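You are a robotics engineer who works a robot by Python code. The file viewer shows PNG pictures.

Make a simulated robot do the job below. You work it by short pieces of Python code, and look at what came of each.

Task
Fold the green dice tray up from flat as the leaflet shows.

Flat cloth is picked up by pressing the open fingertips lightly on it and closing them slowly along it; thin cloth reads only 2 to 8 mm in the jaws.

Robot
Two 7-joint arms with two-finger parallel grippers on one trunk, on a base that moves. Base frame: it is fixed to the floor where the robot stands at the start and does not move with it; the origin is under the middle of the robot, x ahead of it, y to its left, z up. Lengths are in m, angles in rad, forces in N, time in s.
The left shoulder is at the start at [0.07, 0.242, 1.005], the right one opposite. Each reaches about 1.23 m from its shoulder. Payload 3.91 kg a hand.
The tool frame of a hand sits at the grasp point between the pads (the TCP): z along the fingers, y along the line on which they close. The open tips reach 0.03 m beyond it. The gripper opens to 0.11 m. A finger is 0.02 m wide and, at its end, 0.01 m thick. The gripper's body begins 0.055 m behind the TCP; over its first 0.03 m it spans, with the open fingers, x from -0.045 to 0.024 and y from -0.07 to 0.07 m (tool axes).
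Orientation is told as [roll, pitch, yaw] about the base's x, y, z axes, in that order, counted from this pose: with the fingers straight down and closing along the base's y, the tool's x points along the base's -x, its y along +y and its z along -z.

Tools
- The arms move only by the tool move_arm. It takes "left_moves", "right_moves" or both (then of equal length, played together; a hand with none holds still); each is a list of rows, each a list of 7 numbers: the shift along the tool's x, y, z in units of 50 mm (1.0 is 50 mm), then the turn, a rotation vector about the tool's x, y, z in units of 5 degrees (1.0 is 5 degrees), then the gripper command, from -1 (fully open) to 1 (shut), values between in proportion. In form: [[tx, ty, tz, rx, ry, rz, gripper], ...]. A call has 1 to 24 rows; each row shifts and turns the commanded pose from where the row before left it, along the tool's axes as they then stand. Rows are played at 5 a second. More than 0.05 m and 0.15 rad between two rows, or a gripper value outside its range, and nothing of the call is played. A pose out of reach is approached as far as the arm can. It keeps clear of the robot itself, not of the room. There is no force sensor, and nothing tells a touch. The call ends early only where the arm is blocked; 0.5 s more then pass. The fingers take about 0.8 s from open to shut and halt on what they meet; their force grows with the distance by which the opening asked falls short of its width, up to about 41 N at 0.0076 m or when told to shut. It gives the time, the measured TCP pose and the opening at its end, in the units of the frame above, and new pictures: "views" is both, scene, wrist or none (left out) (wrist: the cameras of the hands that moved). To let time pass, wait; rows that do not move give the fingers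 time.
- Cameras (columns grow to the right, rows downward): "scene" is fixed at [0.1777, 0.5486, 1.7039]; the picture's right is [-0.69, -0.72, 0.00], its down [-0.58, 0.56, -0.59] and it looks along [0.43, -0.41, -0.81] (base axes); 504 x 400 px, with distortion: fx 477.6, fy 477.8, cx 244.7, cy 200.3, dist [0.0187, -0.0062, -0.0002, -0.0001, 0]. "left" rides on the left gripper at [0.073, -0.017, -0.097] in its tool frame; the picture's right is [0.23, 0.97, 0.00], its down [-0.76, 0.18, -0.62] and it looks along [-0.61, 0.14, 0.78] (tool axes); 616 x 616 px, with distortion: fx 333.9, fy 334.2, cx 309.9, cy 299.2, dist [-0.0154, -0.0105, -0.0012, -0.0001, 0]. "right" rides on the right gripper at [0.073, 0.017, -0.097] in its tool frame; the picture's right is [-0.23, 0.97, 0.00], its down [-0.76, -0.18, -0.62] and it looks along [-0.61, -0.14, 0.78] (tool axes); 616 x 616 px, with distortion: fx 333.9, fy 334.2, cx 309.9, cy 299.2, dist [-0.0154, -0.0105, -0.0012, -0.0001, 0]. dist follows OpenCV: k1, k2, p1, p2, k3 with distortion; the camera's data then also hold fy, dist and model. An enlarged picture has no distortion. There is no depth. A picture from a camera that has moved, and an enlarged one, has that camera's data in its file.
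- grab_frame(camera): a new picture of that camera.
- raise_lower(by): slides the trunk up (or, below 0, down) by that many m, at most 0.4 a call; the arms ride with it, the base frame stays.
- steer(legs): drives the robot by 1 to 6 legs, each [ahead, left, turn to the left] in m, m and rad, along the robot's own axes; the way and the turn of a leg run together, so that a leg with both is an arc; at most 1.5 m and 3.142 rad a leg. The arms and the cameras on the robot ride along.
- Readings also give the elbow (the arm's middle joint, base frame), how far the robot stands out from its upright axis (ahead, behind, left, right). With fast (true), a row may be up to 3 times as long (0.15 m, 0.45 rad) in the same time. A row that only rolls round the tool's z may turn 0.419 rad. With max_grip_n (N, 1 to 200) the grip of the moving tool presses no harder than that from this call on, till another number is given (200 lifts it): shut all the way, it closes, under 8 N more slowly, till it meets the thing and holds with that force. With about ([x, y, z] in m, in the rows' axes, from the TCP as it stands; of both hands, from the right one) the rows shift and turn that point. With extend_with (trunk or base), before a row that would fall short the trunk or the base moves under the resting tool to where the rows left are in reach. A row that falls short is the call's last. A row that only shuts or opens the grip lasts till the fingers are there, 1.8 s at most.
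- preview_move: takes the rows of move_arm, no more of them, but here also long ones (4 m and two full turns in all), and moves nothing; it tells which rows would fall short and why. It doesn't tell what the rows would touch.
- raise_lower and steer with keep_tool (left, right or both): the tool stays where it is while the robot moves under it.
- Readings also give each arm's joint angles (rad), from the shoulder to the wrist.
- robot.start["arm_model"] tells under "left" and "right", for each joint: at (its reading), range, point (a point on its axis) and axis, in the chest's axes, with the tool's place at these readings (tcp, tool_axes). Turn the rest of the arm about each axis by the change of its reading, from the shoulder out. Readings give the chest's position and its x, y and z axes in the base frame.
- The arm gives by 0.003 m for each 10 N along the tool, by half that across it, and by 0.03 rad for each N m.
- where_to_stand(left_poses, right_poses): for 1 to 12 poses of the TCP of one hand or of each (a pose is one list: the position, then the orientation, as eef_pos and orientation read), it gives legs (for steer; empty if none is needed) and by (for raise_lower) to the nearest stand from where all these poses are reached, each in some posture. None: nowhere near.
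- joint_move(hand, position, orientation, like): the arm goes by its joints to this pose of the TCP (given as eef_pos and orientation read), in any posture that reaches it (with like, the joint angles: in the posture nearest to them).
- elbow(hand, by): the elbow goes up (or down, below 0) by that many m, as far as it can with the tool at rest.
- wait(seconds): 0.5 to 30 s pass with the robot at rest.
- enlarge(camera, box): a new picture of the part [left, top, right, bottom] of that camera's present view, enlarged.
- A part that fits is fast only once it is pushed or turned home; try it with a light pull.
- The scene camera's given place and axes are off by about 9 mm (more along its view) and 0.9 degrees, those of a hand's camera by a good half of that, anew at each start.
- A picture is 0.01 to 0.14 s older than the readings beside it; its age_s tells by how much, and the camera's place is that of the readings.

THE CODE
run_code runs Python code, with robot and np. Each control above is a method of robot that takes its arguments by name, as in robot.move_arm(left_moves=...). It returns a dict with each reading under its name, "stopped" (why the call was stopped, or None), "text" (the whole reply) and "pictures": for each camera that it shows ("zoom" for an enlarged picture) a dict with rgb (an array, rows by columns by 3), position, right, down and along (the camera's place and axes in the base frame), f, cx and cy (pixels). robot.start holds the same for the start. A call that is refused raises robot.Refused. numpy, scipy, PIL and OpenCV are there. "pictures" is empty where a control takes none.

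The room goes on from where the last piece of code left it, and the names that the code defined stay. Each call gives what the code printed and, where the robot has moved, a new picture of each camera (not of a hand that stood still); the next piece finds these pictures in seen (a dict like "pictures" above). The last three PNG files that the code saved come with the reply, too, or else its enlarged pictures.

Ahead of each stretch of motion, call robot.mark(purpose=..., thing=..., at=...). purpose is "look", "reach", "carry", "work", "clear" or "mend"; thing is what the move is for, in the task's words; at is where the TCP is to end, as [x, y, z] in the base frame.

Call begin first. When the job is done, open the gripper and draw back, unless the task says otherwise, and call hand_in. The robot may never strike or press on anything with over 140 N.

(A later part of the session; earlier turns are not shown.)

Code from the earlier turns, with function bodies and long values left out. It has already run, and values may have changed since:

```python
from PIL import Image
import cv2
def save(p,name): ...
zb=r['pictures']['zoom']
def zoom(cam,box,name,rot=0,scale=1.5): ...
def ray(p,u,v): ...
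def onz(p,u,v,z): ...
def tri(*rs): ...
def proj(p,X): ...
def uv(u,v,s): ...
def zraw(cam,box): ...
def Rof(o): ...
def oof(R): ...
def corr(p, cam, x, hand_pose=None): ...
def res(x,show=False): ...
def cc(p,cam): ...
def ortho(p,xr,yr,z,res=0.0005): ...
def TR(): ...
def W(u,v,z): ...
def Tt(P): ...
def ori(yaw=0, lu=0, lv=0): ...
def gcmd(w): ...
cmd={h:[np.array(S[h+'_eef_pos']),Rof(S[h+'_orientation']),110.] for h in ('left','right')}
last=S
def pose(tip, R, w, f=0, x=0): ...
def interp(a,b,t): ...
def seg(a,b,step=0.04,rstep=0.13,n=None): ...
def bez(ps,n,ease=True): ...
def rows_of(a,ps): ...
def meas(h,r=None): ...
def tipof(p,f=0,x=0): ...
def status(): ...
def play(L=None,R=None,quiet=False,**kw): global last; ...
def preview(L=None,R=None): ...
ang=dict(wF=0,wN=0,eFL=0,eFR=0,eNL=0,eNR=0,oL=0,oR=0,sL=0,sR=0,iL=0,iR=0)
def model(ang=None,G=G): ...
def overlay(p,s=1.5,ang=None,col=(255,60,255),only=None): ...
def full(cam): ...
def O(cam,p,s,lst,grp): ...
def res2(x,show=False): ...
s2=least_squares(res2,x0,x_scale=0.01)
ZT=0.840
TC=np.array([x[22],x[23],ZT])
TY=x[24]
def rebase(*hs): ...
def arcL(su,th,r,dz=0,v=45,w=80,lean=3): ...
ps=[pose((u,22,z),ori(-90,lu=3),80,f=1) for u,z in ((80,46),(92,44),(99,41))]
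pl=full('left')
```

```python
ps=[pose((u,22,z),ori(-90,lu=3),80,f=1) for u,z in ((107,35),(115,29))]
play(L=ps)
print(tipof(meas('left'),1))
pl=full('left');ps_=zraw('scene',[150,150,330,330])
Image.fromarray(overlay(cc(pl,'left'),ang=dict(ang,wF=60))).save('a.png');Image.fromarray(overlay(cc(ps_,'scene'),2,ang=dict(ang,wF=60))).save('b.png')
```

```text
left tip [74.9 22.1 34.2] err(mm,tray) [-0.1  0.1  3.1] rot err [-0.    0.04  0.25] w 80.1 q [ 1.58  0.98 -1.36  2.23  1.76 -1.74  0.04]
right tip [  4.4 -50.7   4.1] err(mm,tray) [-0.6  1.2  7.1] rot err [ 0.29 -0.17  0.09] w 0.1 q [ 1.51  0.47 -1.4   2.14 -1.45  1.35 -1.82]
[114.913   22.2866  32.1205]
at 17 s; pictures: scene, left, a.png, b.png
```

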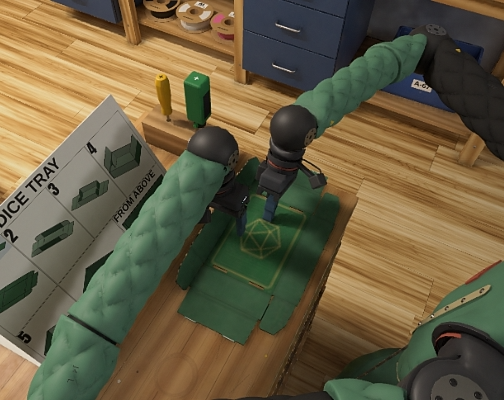

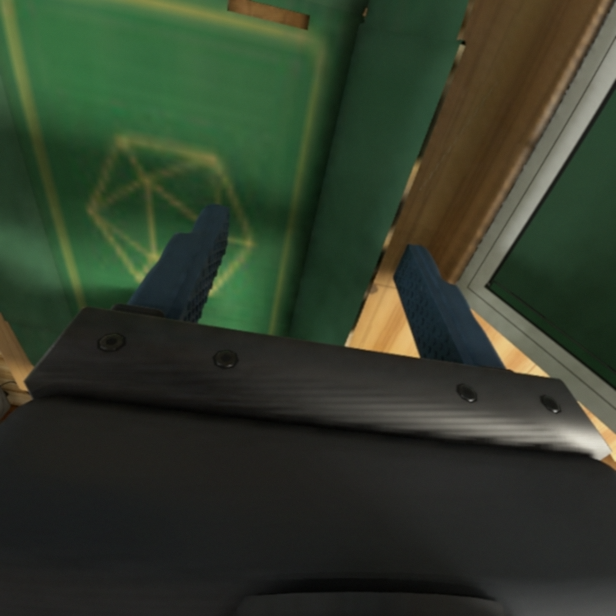

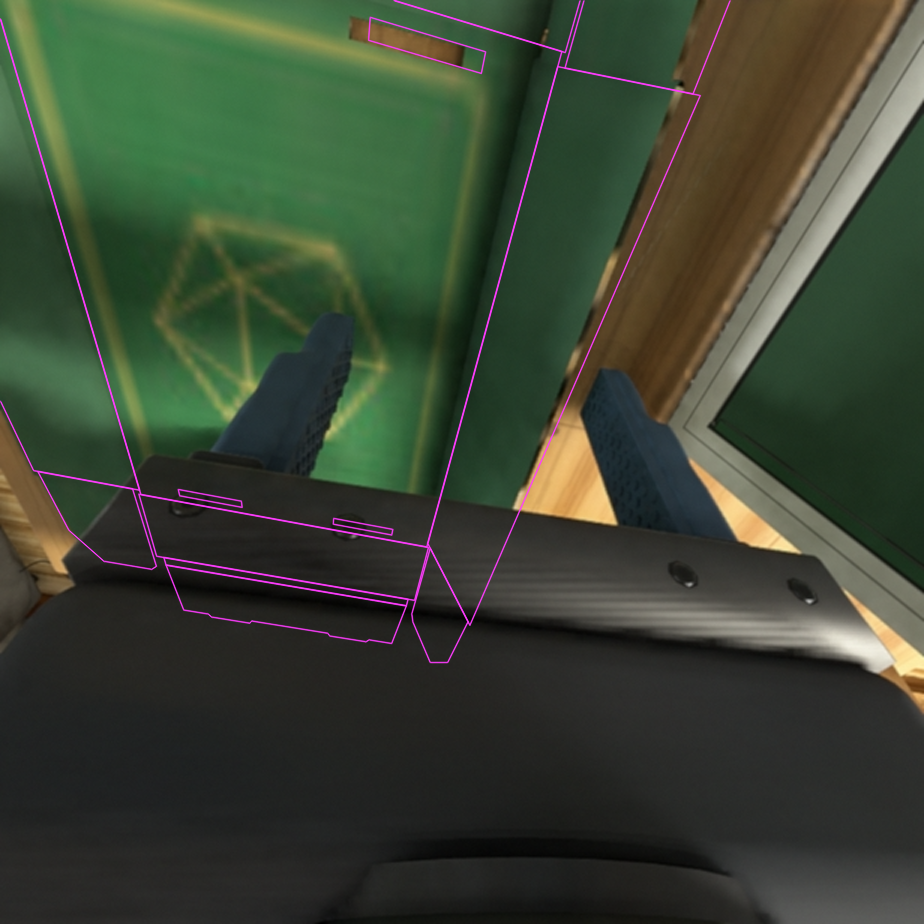

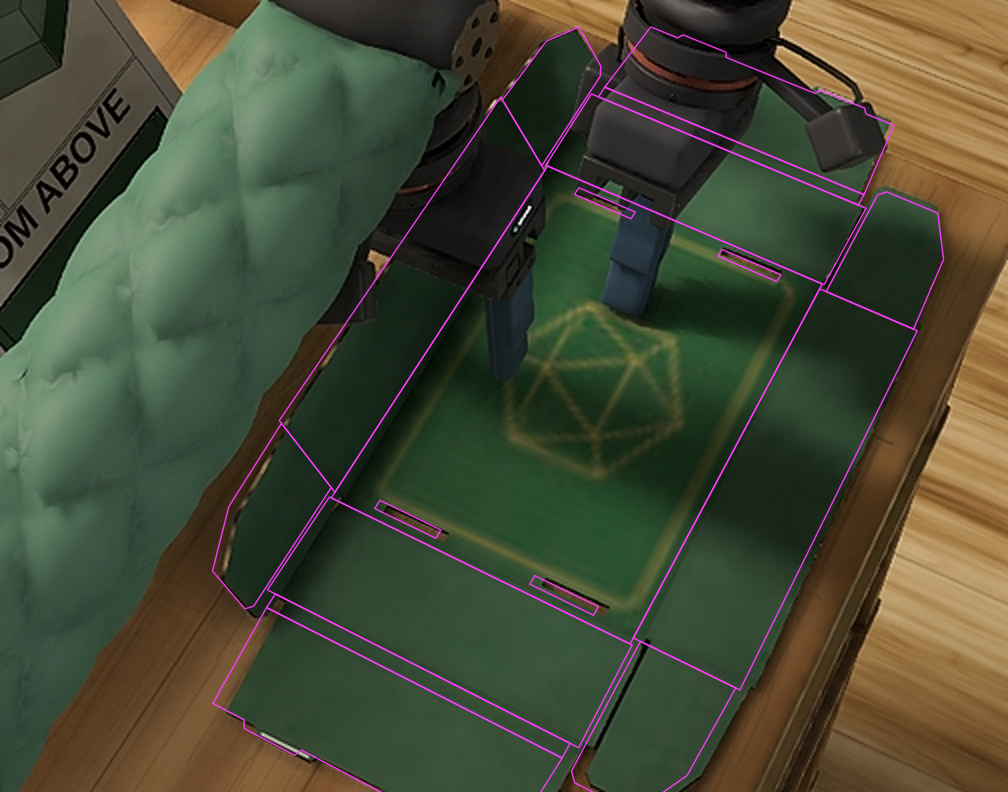

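```python
def yel(rgb):
    f=cv2.GaussianBlur(rgb.astype('f4'),(0,0),0.8)+3
    return f[...,0]/f[...,1],f[...,2]/f[...,1]
gu,gv=np.meshgrid(np.arange(-73,73.1,1.),np.arange(-98,98.1,1.),indexing='ij')
def samp(p,img,x,y,yaw,z=None):
    z=ZT+0.0025 if z is None else z
    c,s=np.cos(yaw),np.sin(yaw)
    P=np.stack([x+(c*gu-s*gv)/1000,y+(s*gu+c*gv)/1000,np.full_like(gu,z)],-1)-p['position']
    zz=P@p['along'];u=p['cx']+p['f']*(P@p['right'])/zz;v=p['cy']+p['f']*(P@p['down'])/zz
    from scipy.ndimage import map_coordinates
    return map_coordinates(img,[v,u],order=1,cval=-1)
def feat(p):
    a,b=yel(p['rgb']);ok=((b<0.62)&(a<1.1)).astype('f4');ok=cv2.erode(ok,np.ones((3,3)))
    return a-0.5*b,ok
zb_c=cc(zb,'scene');REF=samp(zb_c,feat(zb_c)[0],s2.x[22],s2.x[23],s2.x[24])
from scipy.optimize import minimize
from scipy.ndimage import gaussian_filter
def track(p,cam,apply=False,rng=0):
    q=cc(p,cam);F,ok=feat(q)
    def cost(d):
        a=(TC[0]+d[0]/1000,TC[1]+d[1]/1000,TY+np.radians(d[2]))
        I=samp(q,F,*a);m=samp(q,ok,*a)>0.99
        if m.sum()<1500: return 1
        return -np.corrcoef(I[m],REF[m])[0,1]
    starts=[(0,0,0)]
    if rng: starts=sorted([(a,b,c) for a in np.arange(-rng,rng+1,4) for b in np.arange(-rng,rng+1,4) for c in np.arange(-rng/2,rng/2+.1,2.5)],key=cost)[:3]
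    r=min([minimize(cost,s,method='Nelder-Mead',options=dict(initial_simplex=np.array(s)+np.vstack([np.zeros(3),np.diag([2,2,1.])]),xatol=.03,fatol=1e-4)) for s in starts],key=lambda r:r.fun)
    d=r.x;dd=TR().T@[d[0],d[1],0]
    print(cam,'du,dv,dyaw',np.round([dd[0],dd[1],d[2]],2),'ncc %.2f'%-r.fun)
    if apply:
        globals()['TC']=TC+[d[0]/1000,d[1]/1000,0];globals()['TY']=TY+np.radians(d[2])
    return d
track(pl,'left');track(full('right'),'right');track(ps_,'scene',True)
def push(su,th,r=44,v=22,w=80,lean=3,off=1.3):
    t=np.radians(th)
    return pose((su*(77+r*np.cos(t)+off*np.sin(t)),v,1.25+r*np.sin(t)-off*np.cos(t)-1.5),ori(-90,lu=su*lean),w,f=su)
ps=[push(1,50,48),push(1,64,45)]+[push(1,th) for th in (80,96,110,122,131,134)]
robot.mark(purpose='work',thing='overfold the far long wall so that it stays up',at=list(map(float,ps[-1][0])))
play(L=ps)
print(tipof(meas('left'),1))
pl=full('left');ps_=zraw('scene',[150,150,330,330])
Image.fromarray(overlay(cc(pl,'left'),ang=dict(ang,wF=130))).save('a.png');Image.fromarray(overlay(cc(ps_,'scene'),2,ang=dict(ang,wF=130))).save('b.png')
```

```text
left du,dv,dyaw [-3.94 -1.24  1.26] ncc 0.99
right du,dv,dyaw [-3.46 -2.6   1.76] ncc 0.96
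scene du,dv,dyaw [-2.9  -0.92  1.27] ncc 0.99
left tip [ 8.8 22.2 37.9] err(mm,tray) [1.  0.2 3.5] rot err [ 0.   -0.71  0.07] w 80.5 q [ 1.6   0.98 -1.35  2.37  1.8  -1.72  0.21]
right tip [  6.2 -49.9   4.1] err(mm,tray) [-0.6  1.2  7.1] rot err [ 0.28 -0.18  0.09] w 0.1 q [ 1.52  0.47 -1.4   2.14 -1.45  1.35 -1.82]
[48.9891 22.2818 36.3144]
at 19 s; pictures: scene, left, a.png, b.png
```

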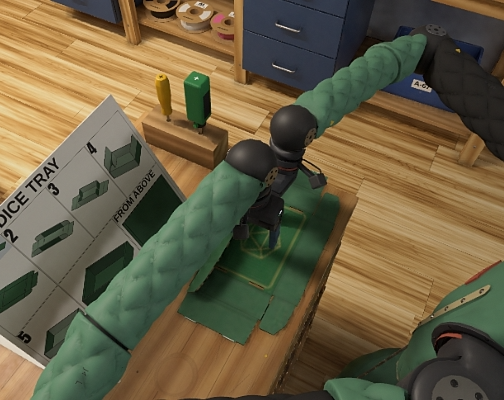

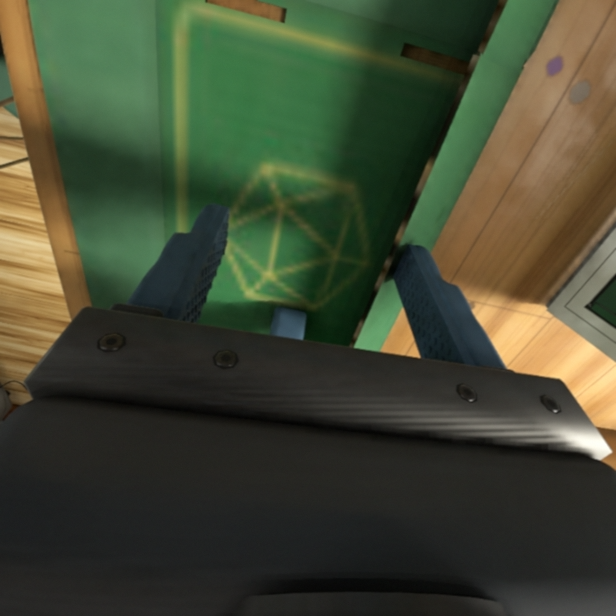

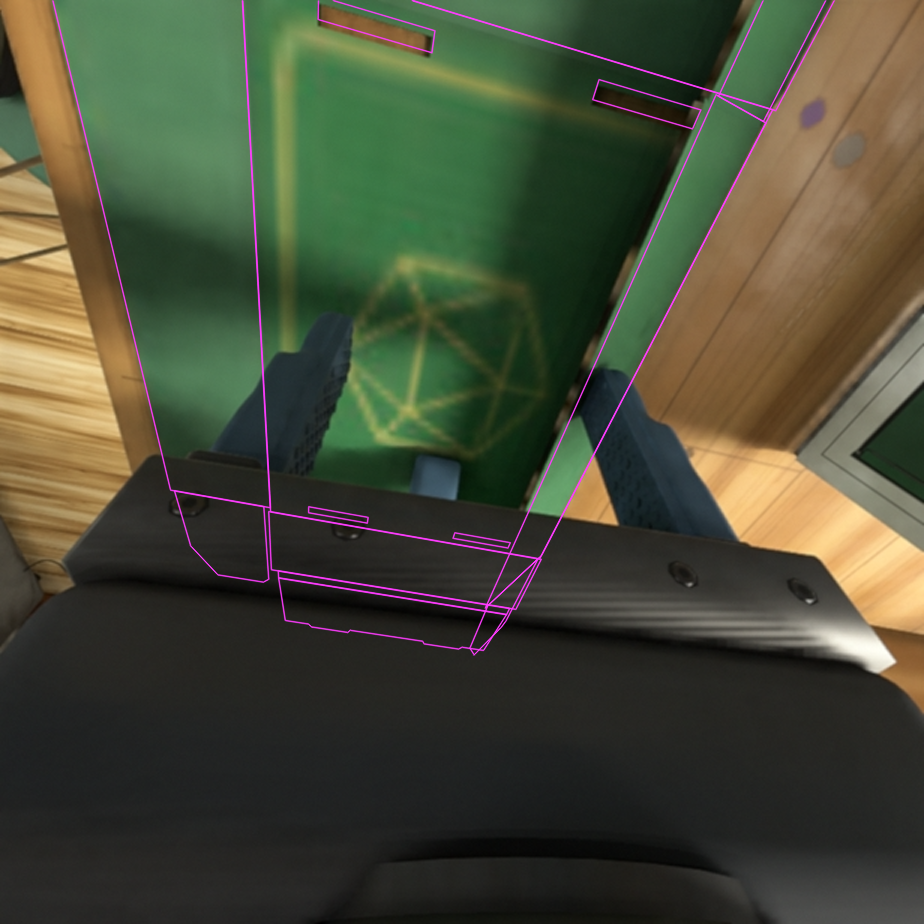

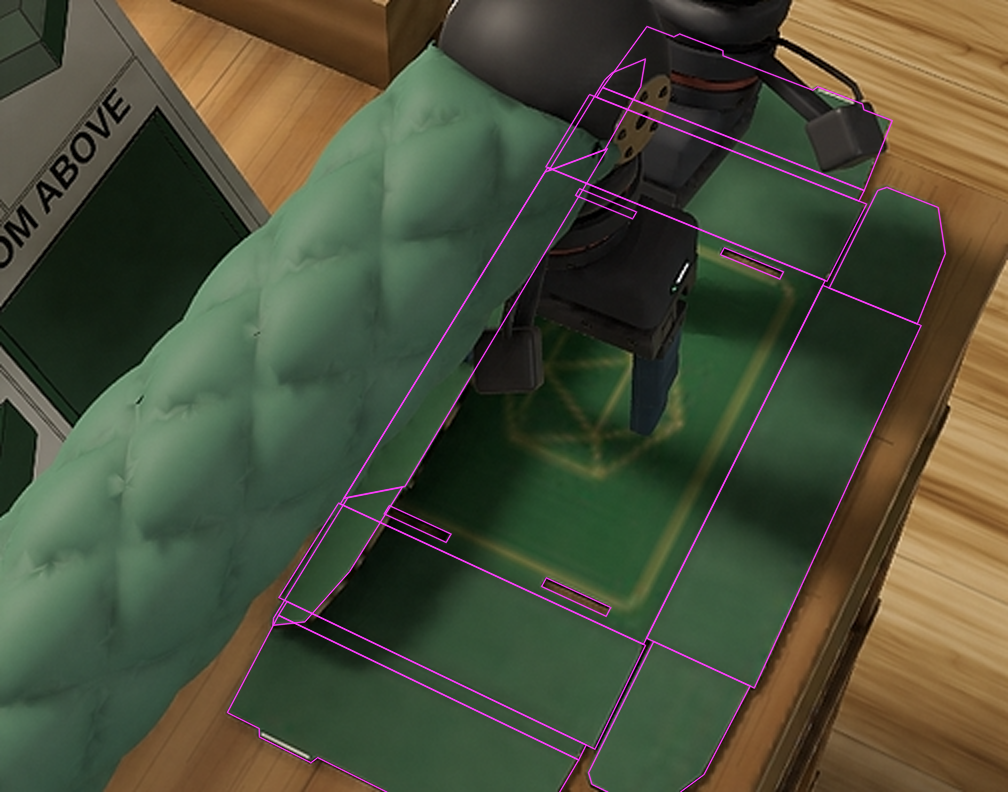

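```python
ps=[push(1,th,r) for th,r in ((122,45),(106,46),(91,47),(80,48))]
play(L=ps)
print(tipof(meas('left'),1))
pl=full('left');ps_=zraw('scene',[150,150,330,330])
track(ps_,'scene');track(pl,'left')
Image.fromarray(overlay(cc(pl,'left'),ang=dict(ang,wF=90))).save('a.png');Image.fromarray(overlay(cc(ps_,'scene'),2,ang=dict(ang,wF=90))).save('b.png')
```

```text
left tip [46.  23.2 49.8] err(mm,tray) [-0.7  1.2  1. ] rot err [-0.   -0.19 -0.05] w 80.1 q [ 1.6   0.98 -1.34  2.29  1.8  -1.75  0.13]
right tip [  6.3 -49.9   4.1] err(mm,tray) [-0.5  1.2  7.1] rot err [ 0.28 -0.18  0.09] w 0.1 q [ 1.51  0.47 -1.4   2.14 -1.45  1.35 -1.82]
[86.0394 23.1567 47.8743]
scene du,dv,dyaw [-0.    0.01  0.02] ncc 0.99
left du,dv,dyaw [-0.6  -0.84  0.01] ncc 0.99
at 20 s; pictures: scene, left, a.png, b.png
```

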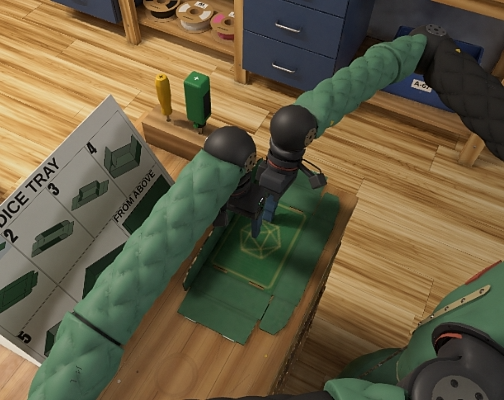

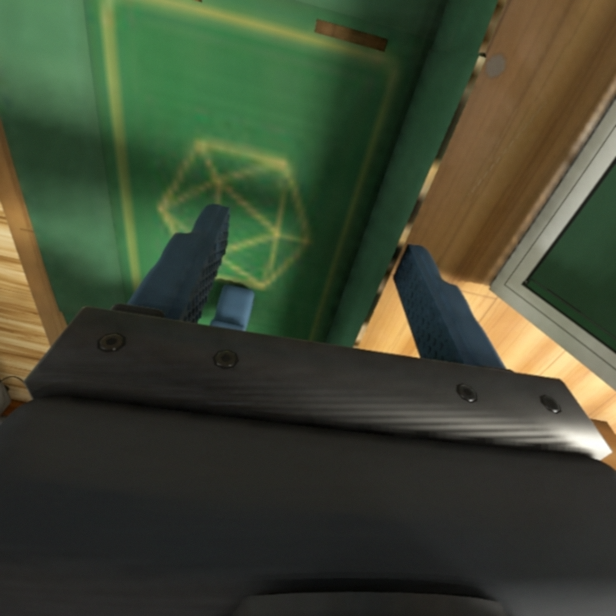

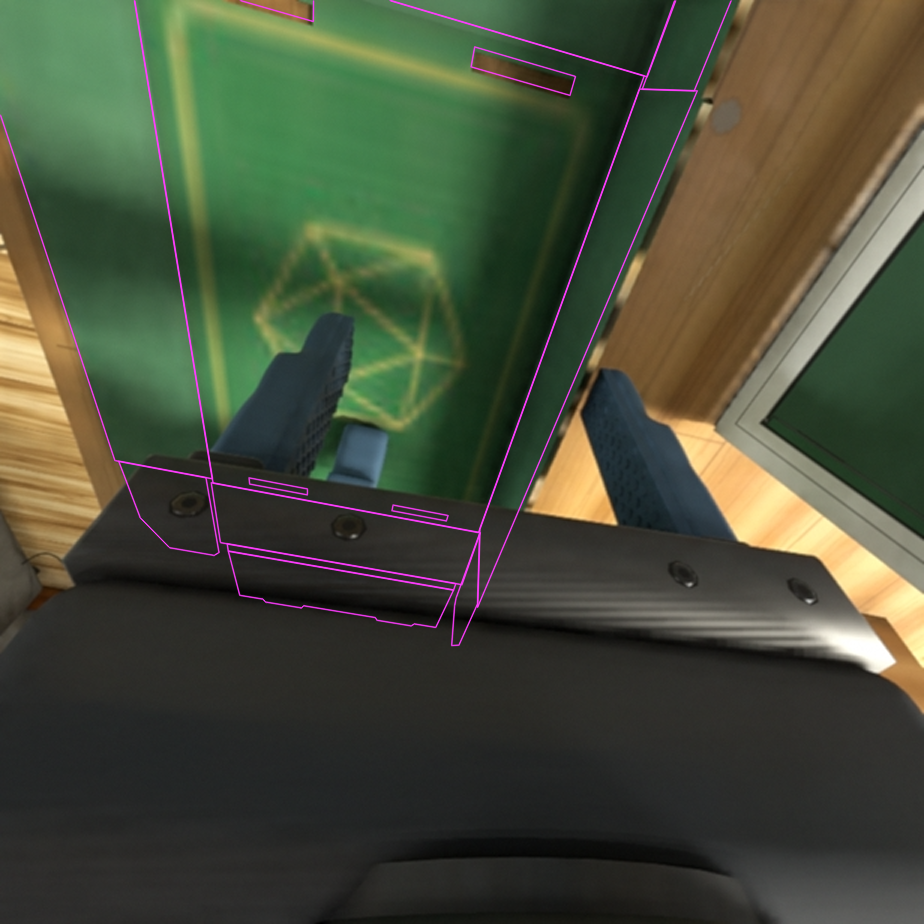

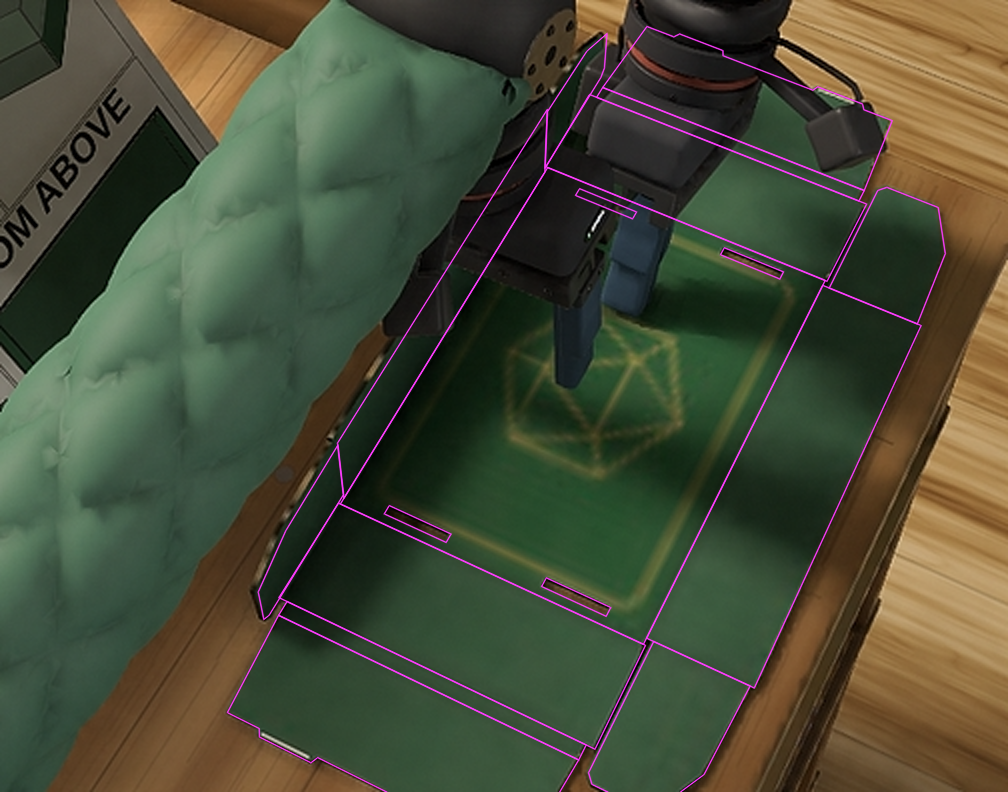

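```python
ang['wF']=89
def tp(u,v,z,yaw=-90,lu=0,lv=0,w=80,f=0,x=0): return pose((u,v,z),ori(yaw,lu=lu,lv=lv),w,f=f,x=x)
p1=tp(84,22,62,lu=2.5,f=1)
p2=tp(-134,22,-1.2,lu=-3,f=-1)
Ls=[p1]+bez([p1,tp(-20,22,80,lu=1,f=-1),tp(-138,22,70,lu=-3,f=-1),p2],11)+[p2,tp(-128.5,22,-1.2,lu=-3,f=-1),tp(-124.3,22,-1.0,lu=-3,f=-1)]
for p in Ls: print(np.round(tipof(p,1)),np.round(tipof(p,-1)))
robot.mark(purpose='reach',thing='near long wall of the dice tray',at=list(map(float,Ls[-1][0])))
play(L=Ls)
print(tipof(meas('left'),-1))
zoom('left',[130,130,300,300],'a.png',0,1.3);ps_=zraw('scene',[150,150,330,330]);track(ps_,'scene')
```

```text
[84. 22. 62.] [ 4. 22. 65.]
[79. 22. 65.] [-1. 22. 68.]
[70. 22. 67.] [-10.  22.  70.]
[56. 22. 70.] [-24.  22.  71.]
[37. 22. 70.] [-43.  22.  70.]
[15. 22. 68.] [-65.  22.  67.]
[-6. 22. 62.] [-86.  22.  61.]
[-26.  22.  53.] [-106.   22.   51.]
[-40.  22.  42.] [-120.   22.   38.]
[-50.  22.  28.] [-130.   22.   24.]
[-54.  22.  15.] [-134.   22.   10.]
[-54.  22.   3.] [-134.   22.   -1.]
[-54.  22.   3.] [-134.   22.   -1.]
[-49.  22.   3.] [-128.   22.   -1.]
[-44.  22.   3.] [-124.   22.   -1.]
left tip [-64.   21.2  53.2] err(mm,tray) [20.8 -0.8 52.1] rot err [-0.06  0.94  0.18] w 80.1 q [ 1.64  0.92 -1.33  2.52  1.8  -1.72  0.41]
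right tip [  6.4 -50.    4. ] err(mm,tray) [-0.4  1.1  7. ] rot err [ 0.28 -0.24  0.21] w 0.1 q [ 1.5   0.48 -1.4   2.14 -1.46  1.34 -1.83]
[-104.044    21.0275   51.778 ]
scene du,dv,dyaw [0.05 0.04 0.03] ncc 1.00
at 22 s; pictures: scene, left, a.png
```

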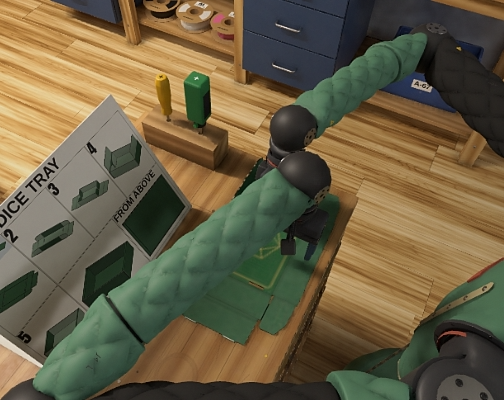

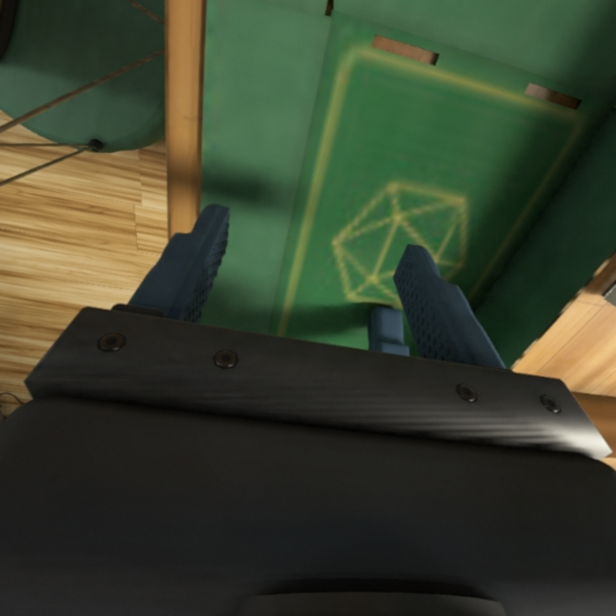

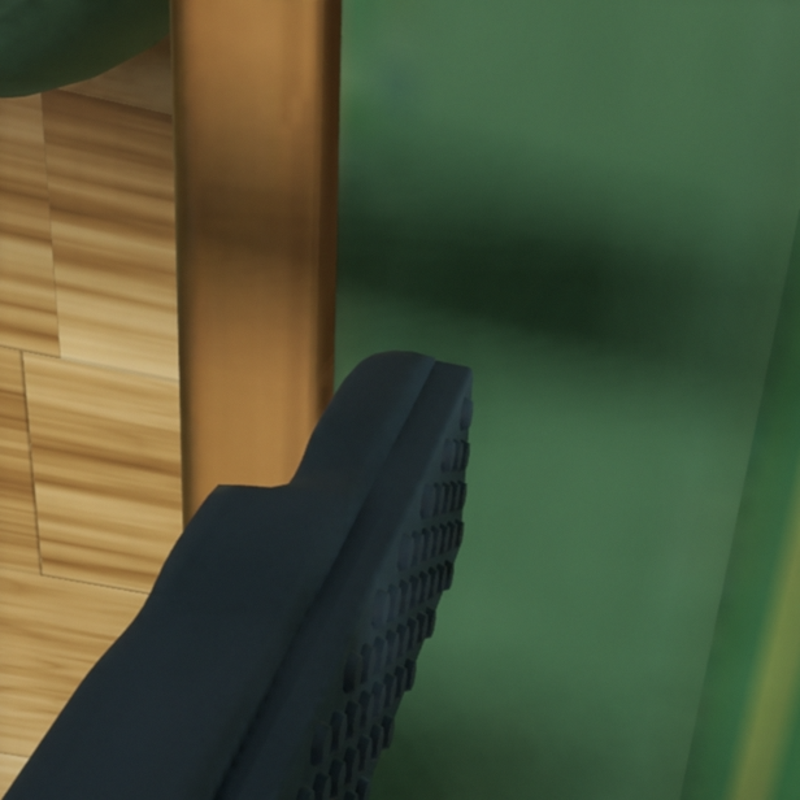

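```python
print(last['text'])
rebase('left')
r=preview(L=seg(cmd['left'],p2))
```

```text
time_s: 22.4
left_eef_pos: [0.447, 0.1614, 0.9232]
left_orientation: [0.036, -0.001, -1.208]
left_gripper_width: 0.0801
left_joint angles: [1.641, 0.923, -1.326, 2.525, 1.803, -1.724, 0.412]
left_elbow: [0.4228, 0.6518, 1.0385]
left hand out of reach, approached as far as the arm can: row 9 (row 9: joint 4 at its end (1 is at the shoulder); short by 0.02 m and 0.017 rad)
right_eef_pos: [0.5427, 0.1092, 0.8718]
right_orientation: [0.389, -0.004, 0.341]
right_gripper_width: 0.0001
right_joint angles: [1.504, 0.475, -1.403, 2.138, -1.461, 1.339, -1.826]
right_elbow: [0.5648, -0.4592, 0.978]
left joints allow a turn about the tool's z of: [3.316, -2.618]
trunk travel left (down, up): [-0.445, 0.495]
robot x, y, heading: [0.0032, 0.0012, -0.001]
stands out: [0.653, 0.27, 0.74, 0.535]
chest position: [0.0073, 0.0014, 1.0046]
chest axes: [[1.0, 0.0, -0.007], [-0.0001, 1.0, -0.0013], [0.007, 0.0013, 1.0]]
left hand would fall short: row 1, 2 (row 1: joint 4 at its end (1 is at the shoulder); short by 0.031 m and 0.017 rad; the last pose is in reach with the trunk moved by -0.15 m; with extend_with the robot looks for a place from which the rows are in reach)
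at 22 s; pictures: scene
```

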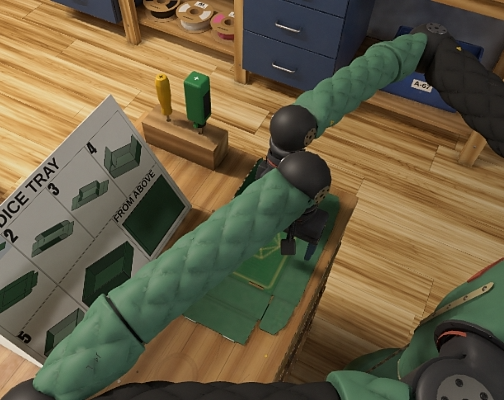

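```python
def play(L=None,R=None,quiet=False,check=True,**kw):
    global last
    n=max(len(L or []),len(R or []))
    P={}
    for h,ps in (('left',L),('right',R)):
        if ps: P[h]=list(ps)+[ps[-1]]*(n-len(ps))
    for h in P:
        for r_ in rows_of(cmd[h],P[h]):
            assert np.linalg.norm(r_[:3])<=1.0 and np.radians(5*np.linalg.norm(r_[3:6]))<=0.15,(h,r_)
    for i in range(0,n,24):
        a={h+'_moves':rows_of(cmd[h],P[h][i:i+24]) for h in P}
        if check:
            t=robot.preview_move(**a)['text']
            if 'every row is in reach' not in t: print('NOT PLAYED',i,t);return None
        last=robot.move_arm(**a,**kw)
        for h in P: cmd[h]=list(P[h][i:i+24][-1])
        if last['stopped'] or 'out of reach' in last['text'] or 'blocked' in last['text']:
            print('STOPPED',last['stopped'],last['text']);break
    if not quiet: status()
    return last
robot.mark(purpose='reach',thing='near long wall of the dice tray (base back for reach)',at=list(map(float,p2[0])))
last=robot.steer(legs=[[-0.16,0,0]],keep_tool='both');print(last['text']);status()
ps_=zraw('scene',[150,150,330,330]);track(ps_,'scene');track(full('left'),'left');track(full('right'),'right')
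```

```text
time_s: 26.2
left_eef_pos: [0.4434, 0.1615, 0.9225]
left_orientation: [0.036, -0.001, -1.21]
left_gripper_width: 0.0801
left_joint angles: [1.6, 0.86, -1.361, 2.199, 1.682, -1.751, 0.138]
left_elbow: [0.2901, 0.631, 1.026]
right_eef_pos: [0.5433, 0.1096, 0.8721]
right_orientation: [0.387, -0.009, 0.344]
right_gripper_width: 0.0001
right_joint angles: [1.496, 0.429, -1.389, 1.791, -1.415, 1.396, -2.136]
right_elbow: [0.4128, -0.434, 0.9772]
trunk travel left (down, up): [-0.452, 0.488]
robot x, y, heading: [-0.1633, 0.0004, -0.003]
stands out: [0.785, 0.27, 0.716, 0.512]
chest position: [-0.153, 0.002, 1.0057]
chest axes: [[1.0, -0.0003, -0.008], [0.0003, 1.0, -0.0013], [0.008, 0.0013, 1.0]]
left tip [-67.4  22.5  52.5] err(mm,tray) [-3.3  1.4 -0.7] rot err [-0.    0.   -0.11] w 80.1 q [ 1.6   0.86 -1.36  2.2   1.68 -1.75  0.14]
right tip [  7.2 -49.9   4.3] err(mm,tray) [0.3 1.3 7.3] rot err [ 0.16 -0.52  0.38] w 0.1 q [ 1.5   0.43 -1.39  1.79 -1.42  1.4  -2.14]
scene du,dv,dyaw [ 0.83 -0.05  0.09] ncc 0.99
left du,dv,dyaw [0.51 0.17 0.1 ] ncc 0.99
right du,dv,dyaw [0.16 0.4  0.43] ncc 0.97
at 26 s; pictures: scene, 096_zoom.png, 097_zoom.png, 098_zoom.png
```

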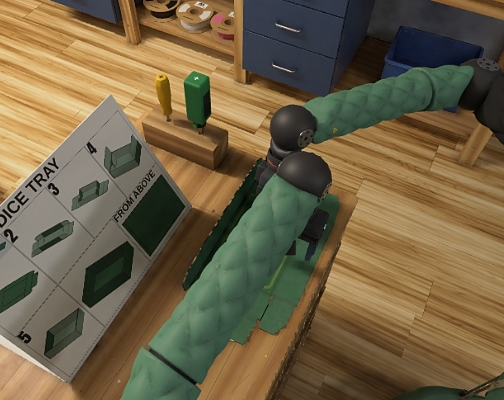

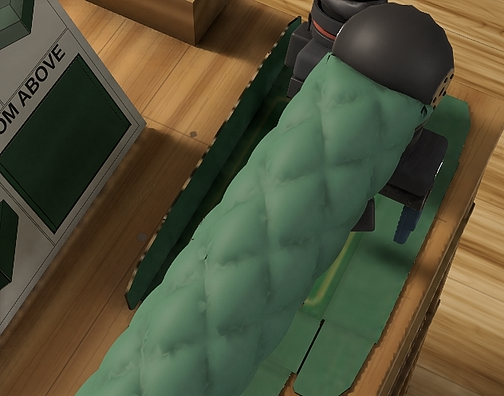

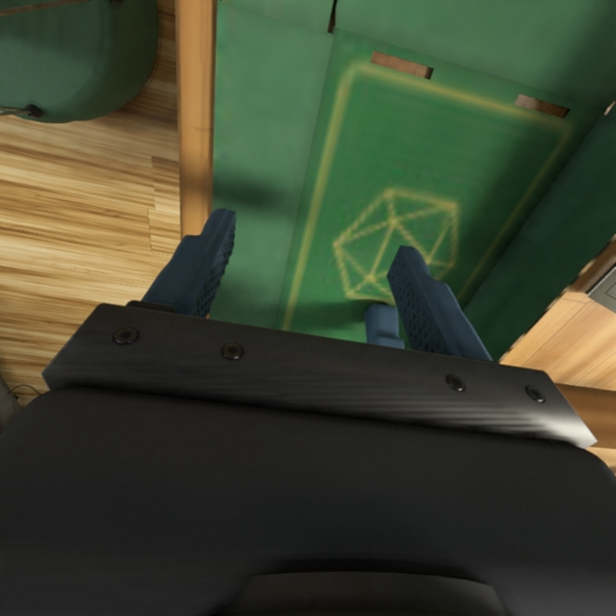

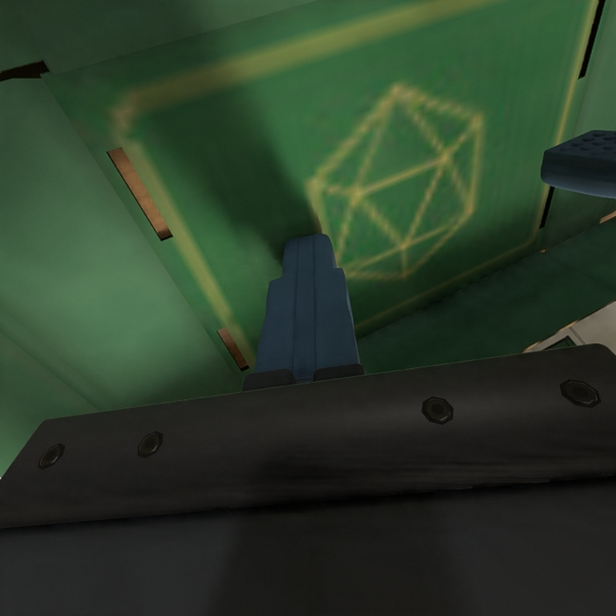

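```python
track(ps_,'scene',True);rebase('left')
p2=tp(-134,22,-0.7,lu=-3,f=-1)
Ls=bez([cmd['left'],tp(-137,22,42,lu=-3,f=-1),p2],6)+[p2,tp(-128.5,22,-0.7,lu=-3,f=-1),tp(-124.3,22,-0.5,lu=-3,f=-1)]
robot.mark(purpose='reach',thing='near long wall of the dice tray',at=list(map(float,Ls[-1][0])))
play(L=Ls)
print(tipof(meas('left'),-1))
zoom('left',[130,130,300,300],'a.png',0,1.3);track(full('left'),'left')
```

```text
scene du,dv,dyaw [ 0.83 -0.05  0.09] ncc 0.99
left tip [-84.9  21.2   1.9] err(mm,tray) [-0.3 -0.8  0.3] rot err [ 0.    0.48 -0.25] w 80.3 q [ 1.54  0.87 -1.4   2.26  1.59 -1.71  0.18]
right tip [  7.4 -52.1   5.9] err(mm,tray) [ 1.4 -0.9  8.9] rot err [ 0.05 -0.57  0.38] w 0.1 q [ 1.5   0.43 -1.39  1.79 -1.42  1.4  -2.13]
[-125.041    21.3885    0.163 ]
left du,dv,dyaw [ 3.59  0.07 -0.68] ncc 0.99
at 28 s; pictures: scene, left, a.png
```

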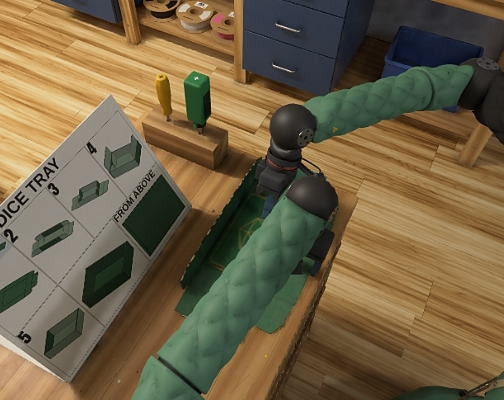

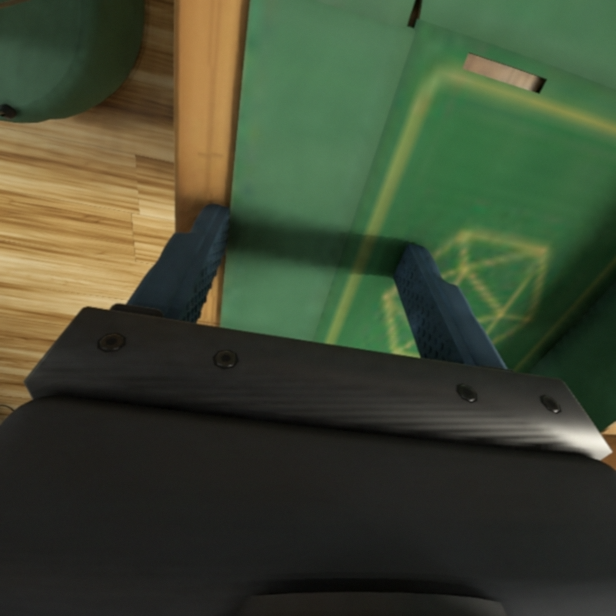

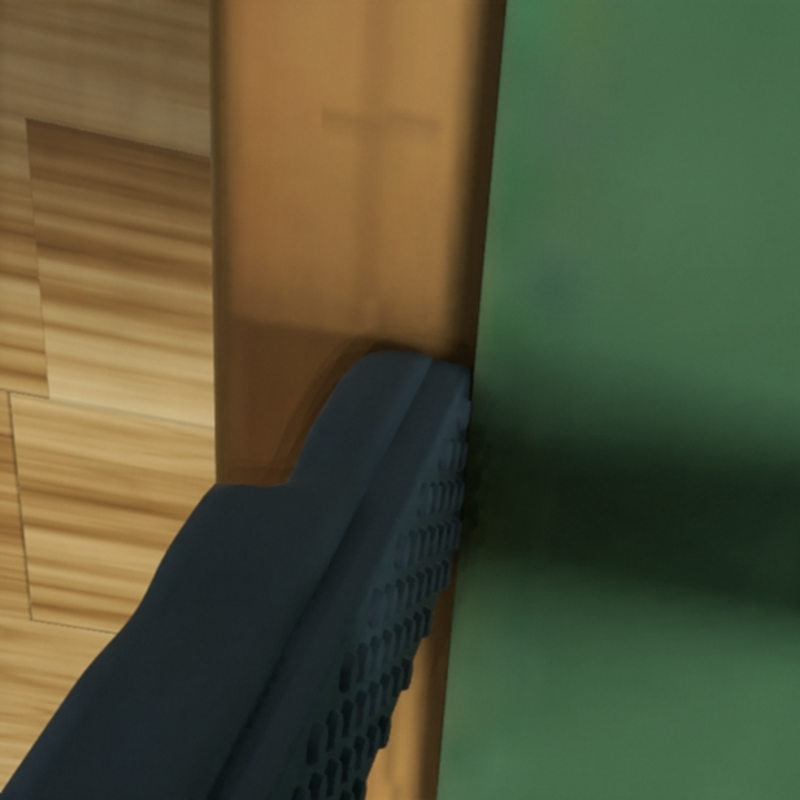

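```python
track(full('left'),'left',True);rebase('right')
Rp=[cmd['right'][0]+[0,0,-0.0075],cmd['right'][1],0]
Ls=[cmd['left'],cmd['left'],tp(-126.5,22,-0.7,lu=-3,f=-1),tp(-124.3,22,-0.5,lu=-3,f=-1)]
robot.mark(purpose='work',thing='fold the near long wall up, base held down',at=list(map(float,Ls[-1][0])))
play(L=Ls,R=seg(cmd['right'],Rp,n=2))
print(tipof(meas('left'),-1))
zoom('left',[130,130,300,300],'a.png',0,1.3);track(full('left'),'left')
```

```text
left du,dv,dyaw [ 3.59  0.06 -0.66] ncc 0.99
left tip [-86.1  20.7   1.7] err(mm,tray) [-1.3 -1.2  0.1] rot err [-0.06  0.88 -0.22] w 80.9 q [ 1.53  0.87 -1.39  2.25  1.6  -1.71  0.15]
right tip [  5.4 -52.2   4.2] err(mm,tray) [ 0.8 -0.3  5.7] rot err [ 0.34 -0.23 -0.28] w 0.1 q [ 1.49  0.43 -1.39  1.79 -1.42  1.39 -2.13]
[-126.4971   20.8875    0.2242]
left du,dv,dyaw [ 0.41  0.4  -0.69] ncc 0.99
at 29 s; pictures: scene, a.png
```

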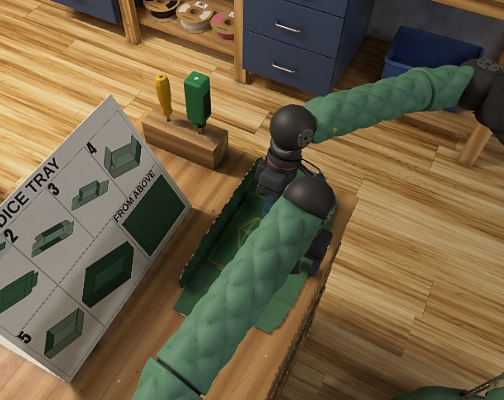

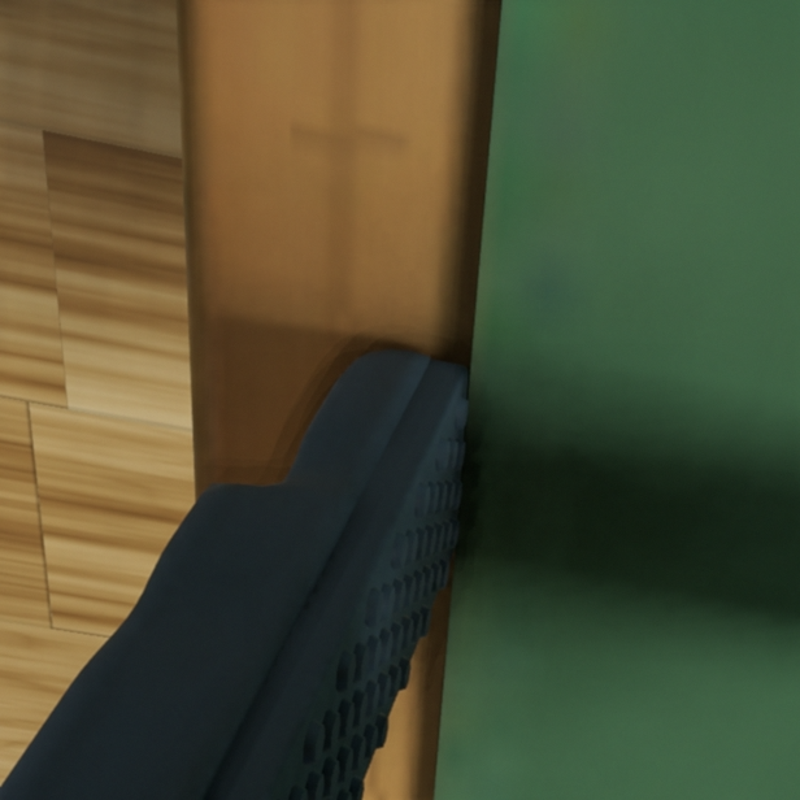

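```python
track(full('left'),'left',True)
Rp=[cmd['right'][0]+[0,0,-0.0025],cmd['right'][1],0]
Ls=[arcL(-1,0,47.3,-1.7,v=22),arcL(-1,0,46.5,-1.6,v=22)]+[arcL(-1,th,46.5,-0.6,v=22) for th in (3,7,12,19,27,35,43,51)]
play(L=Ls,R=[Rp])
print(tipof(meas('left'),-1))
zoom('left',[130,130,300,300],'a.png',0,1.3);track(full('left'),'left')
```

```text
left du,dv,dyaw [ 0.43  0.36 -0.64] ncc 0.99
left tip [-65.4  21.7  39.3] err(mm,tray) [ 1.1 -0.3  0.5] rot err [-0.    0.36  0.08] w 79.8 q [ 1.58  0.87 -1.37  2.2   1.64 -1.74  0.11]
right tip [  7.1 -50.9   4.9] err(mm,tray) [2.2 1.4 8.9] rot err [ 0.46 -0.51 -0.22] w 0.1 q [ 1.49  0.43 -1.39  1.79 -1.42  1.39 -2.14]
[-105.2756   21.6169   37.497 ]
left du,dv,dyaw [ 1.66  0.15 -0.83] ncc 0.99
at 32 s; pictures: scene, left, a.png
```

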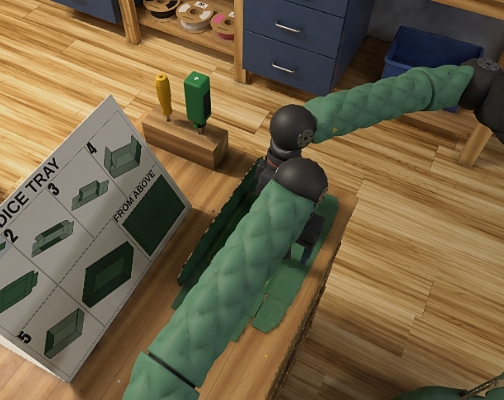

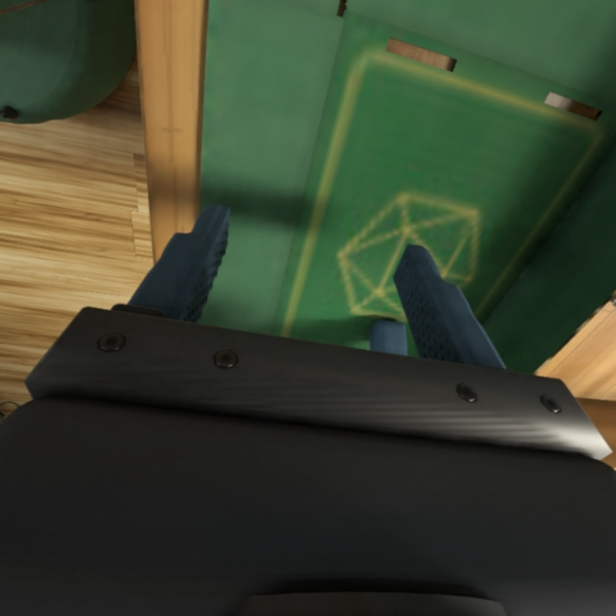

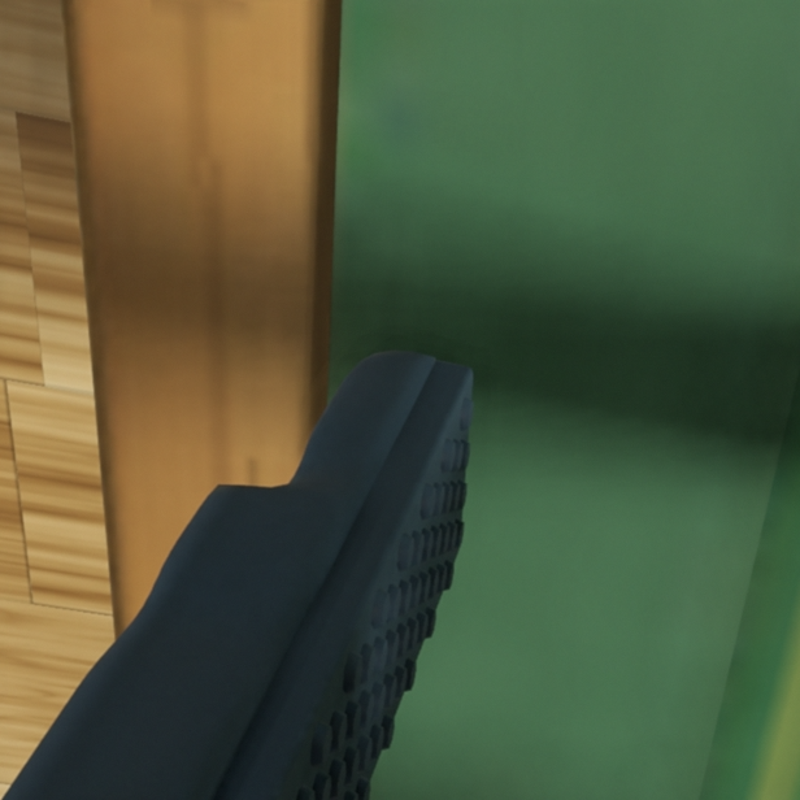

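```python
track(full('left'),'left',True)
print(tipof(cmd['right']))
Rp=pose((2,-33,-3),ori(0,lv=-32),0)
Rs=[[cmd['right'][0]+[0,0,0.013],cmd['right'][1],0],pose((3,-42,13),ori(0,lv=-27),0),pose((2,-33,10),ori(0,lv=-32),0),pose((2,-33,3),ori(0,lv=-32),0),Rp]
p2=tp(-133,10,-0.7,lu=-3,f=-1)
Ls=bez([cmd['left'],tp(-137,12,32,lu=-3,f=-1),p2],6)+[p2,tp(-128,10,-0.7,lu=-3,f=-1),tp(-123,10,-0.5,lu=-3,f=-1)]
robot.mark(purpose='mend',thing='near long wall: take its edge again',at=list(map(float,Ls[-1][0])))
play(L=Ls,R=Rs)
print(tipof(meas('left'),-1))
zoom('left',[130,130,300,300],'a.png',0,1.3);track(full('left'),'left')
```

```text
left du,dv,dyaw [ 1.63  0.16 -0.86] ncc 0.99
[  3.7701 -52.5481  -4.1026]
left tip [-84.9  10.5   1.6] err(mm,tray) [-1.4  0.4  0. ] rot err [ 0.23  0.71 -0.04] w 81.4 q [ 1.53  0.85 -1.4   2.23  1.59 -1.71  0.13]
right tip [  1.4 -34.7   4.2] err(mm,tray) [-0.8 -2.   7.1] rot err [ 0.6  -0.29 -0.08] w 0.1 q [ 1.41  0.45 -1.33  1.8  -1.37  1.29 -2.15]
[-125.5223   10.5142   -0.0033]
left du,dv,dyaw [ 1.3   0.03 -0.53] ncc 0.99
at 34 s; pictures: scene, right, left, a.png
```

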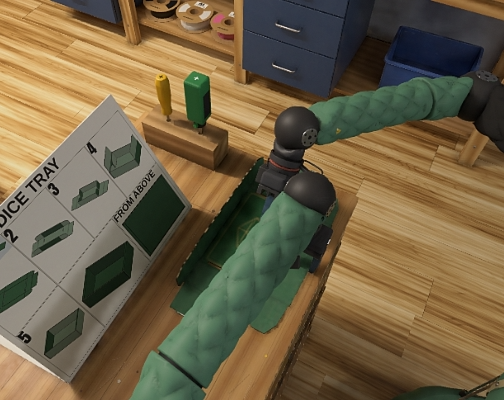

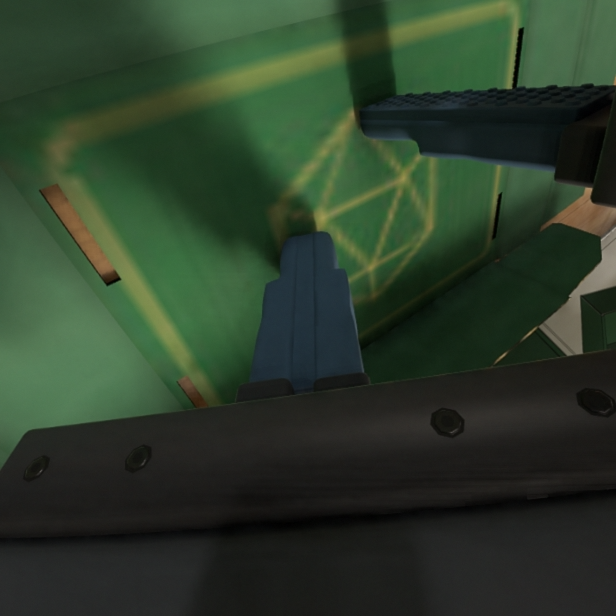

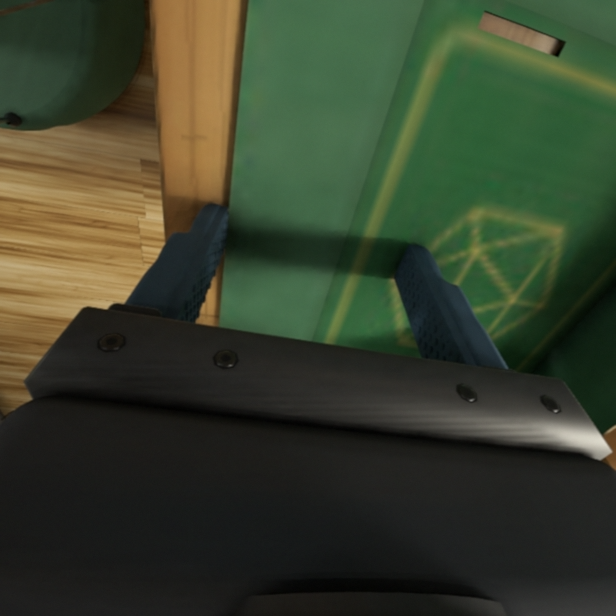

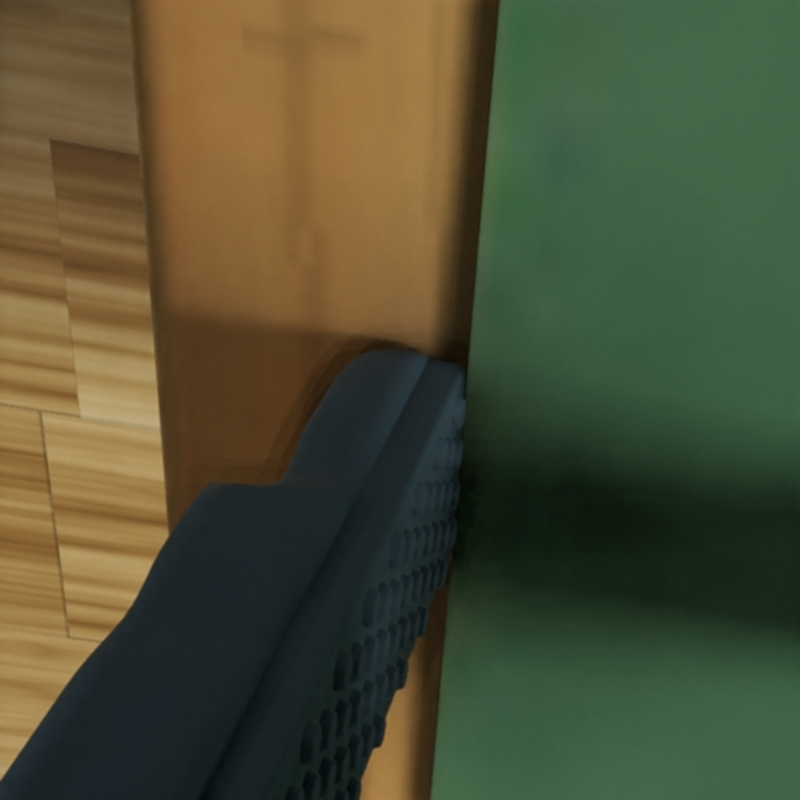

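```python
Ls=[arcL(-1,th,r,-1.2,v=10) for th,r in ((2.5,45.7),(7,45.4),(13,45.2))]
robot.mark(purpose='work',thing='fold the near long wall up',at=list(map(float,Ls[-1][0])))
play(L=Ls)
print(tipof(meas('left'),-1))
zoom('left',[130,130,300,300],'a.png',0,1.3);track(full('left'),'left')
```

```text
left tip [-79.1   8.8  12.5] err(mm,tray) [ 2.1 -1.4  0.3] rot err [0.29 0.36 0.19] w 79.7 q [ 1.54  0.85 -1.39  2.22  1.6  -1.72  0.13]
right tip [  1.3 -32.9   5.3] err(mm,tray) [-0.8 -0.2  8.1] rot err [ 0.72 -0.29 -0.08] w 0.1 q [ 1.41  0.45 -1.32  1.8  -1.37  1.29 -2.15]
[-118.9522    8.6439   10.6997]
left du,dv,dyaw [ 3.   -0.66 -0.96] ncc 0.99
at 35 s; pictures: scene, left, a.png
```

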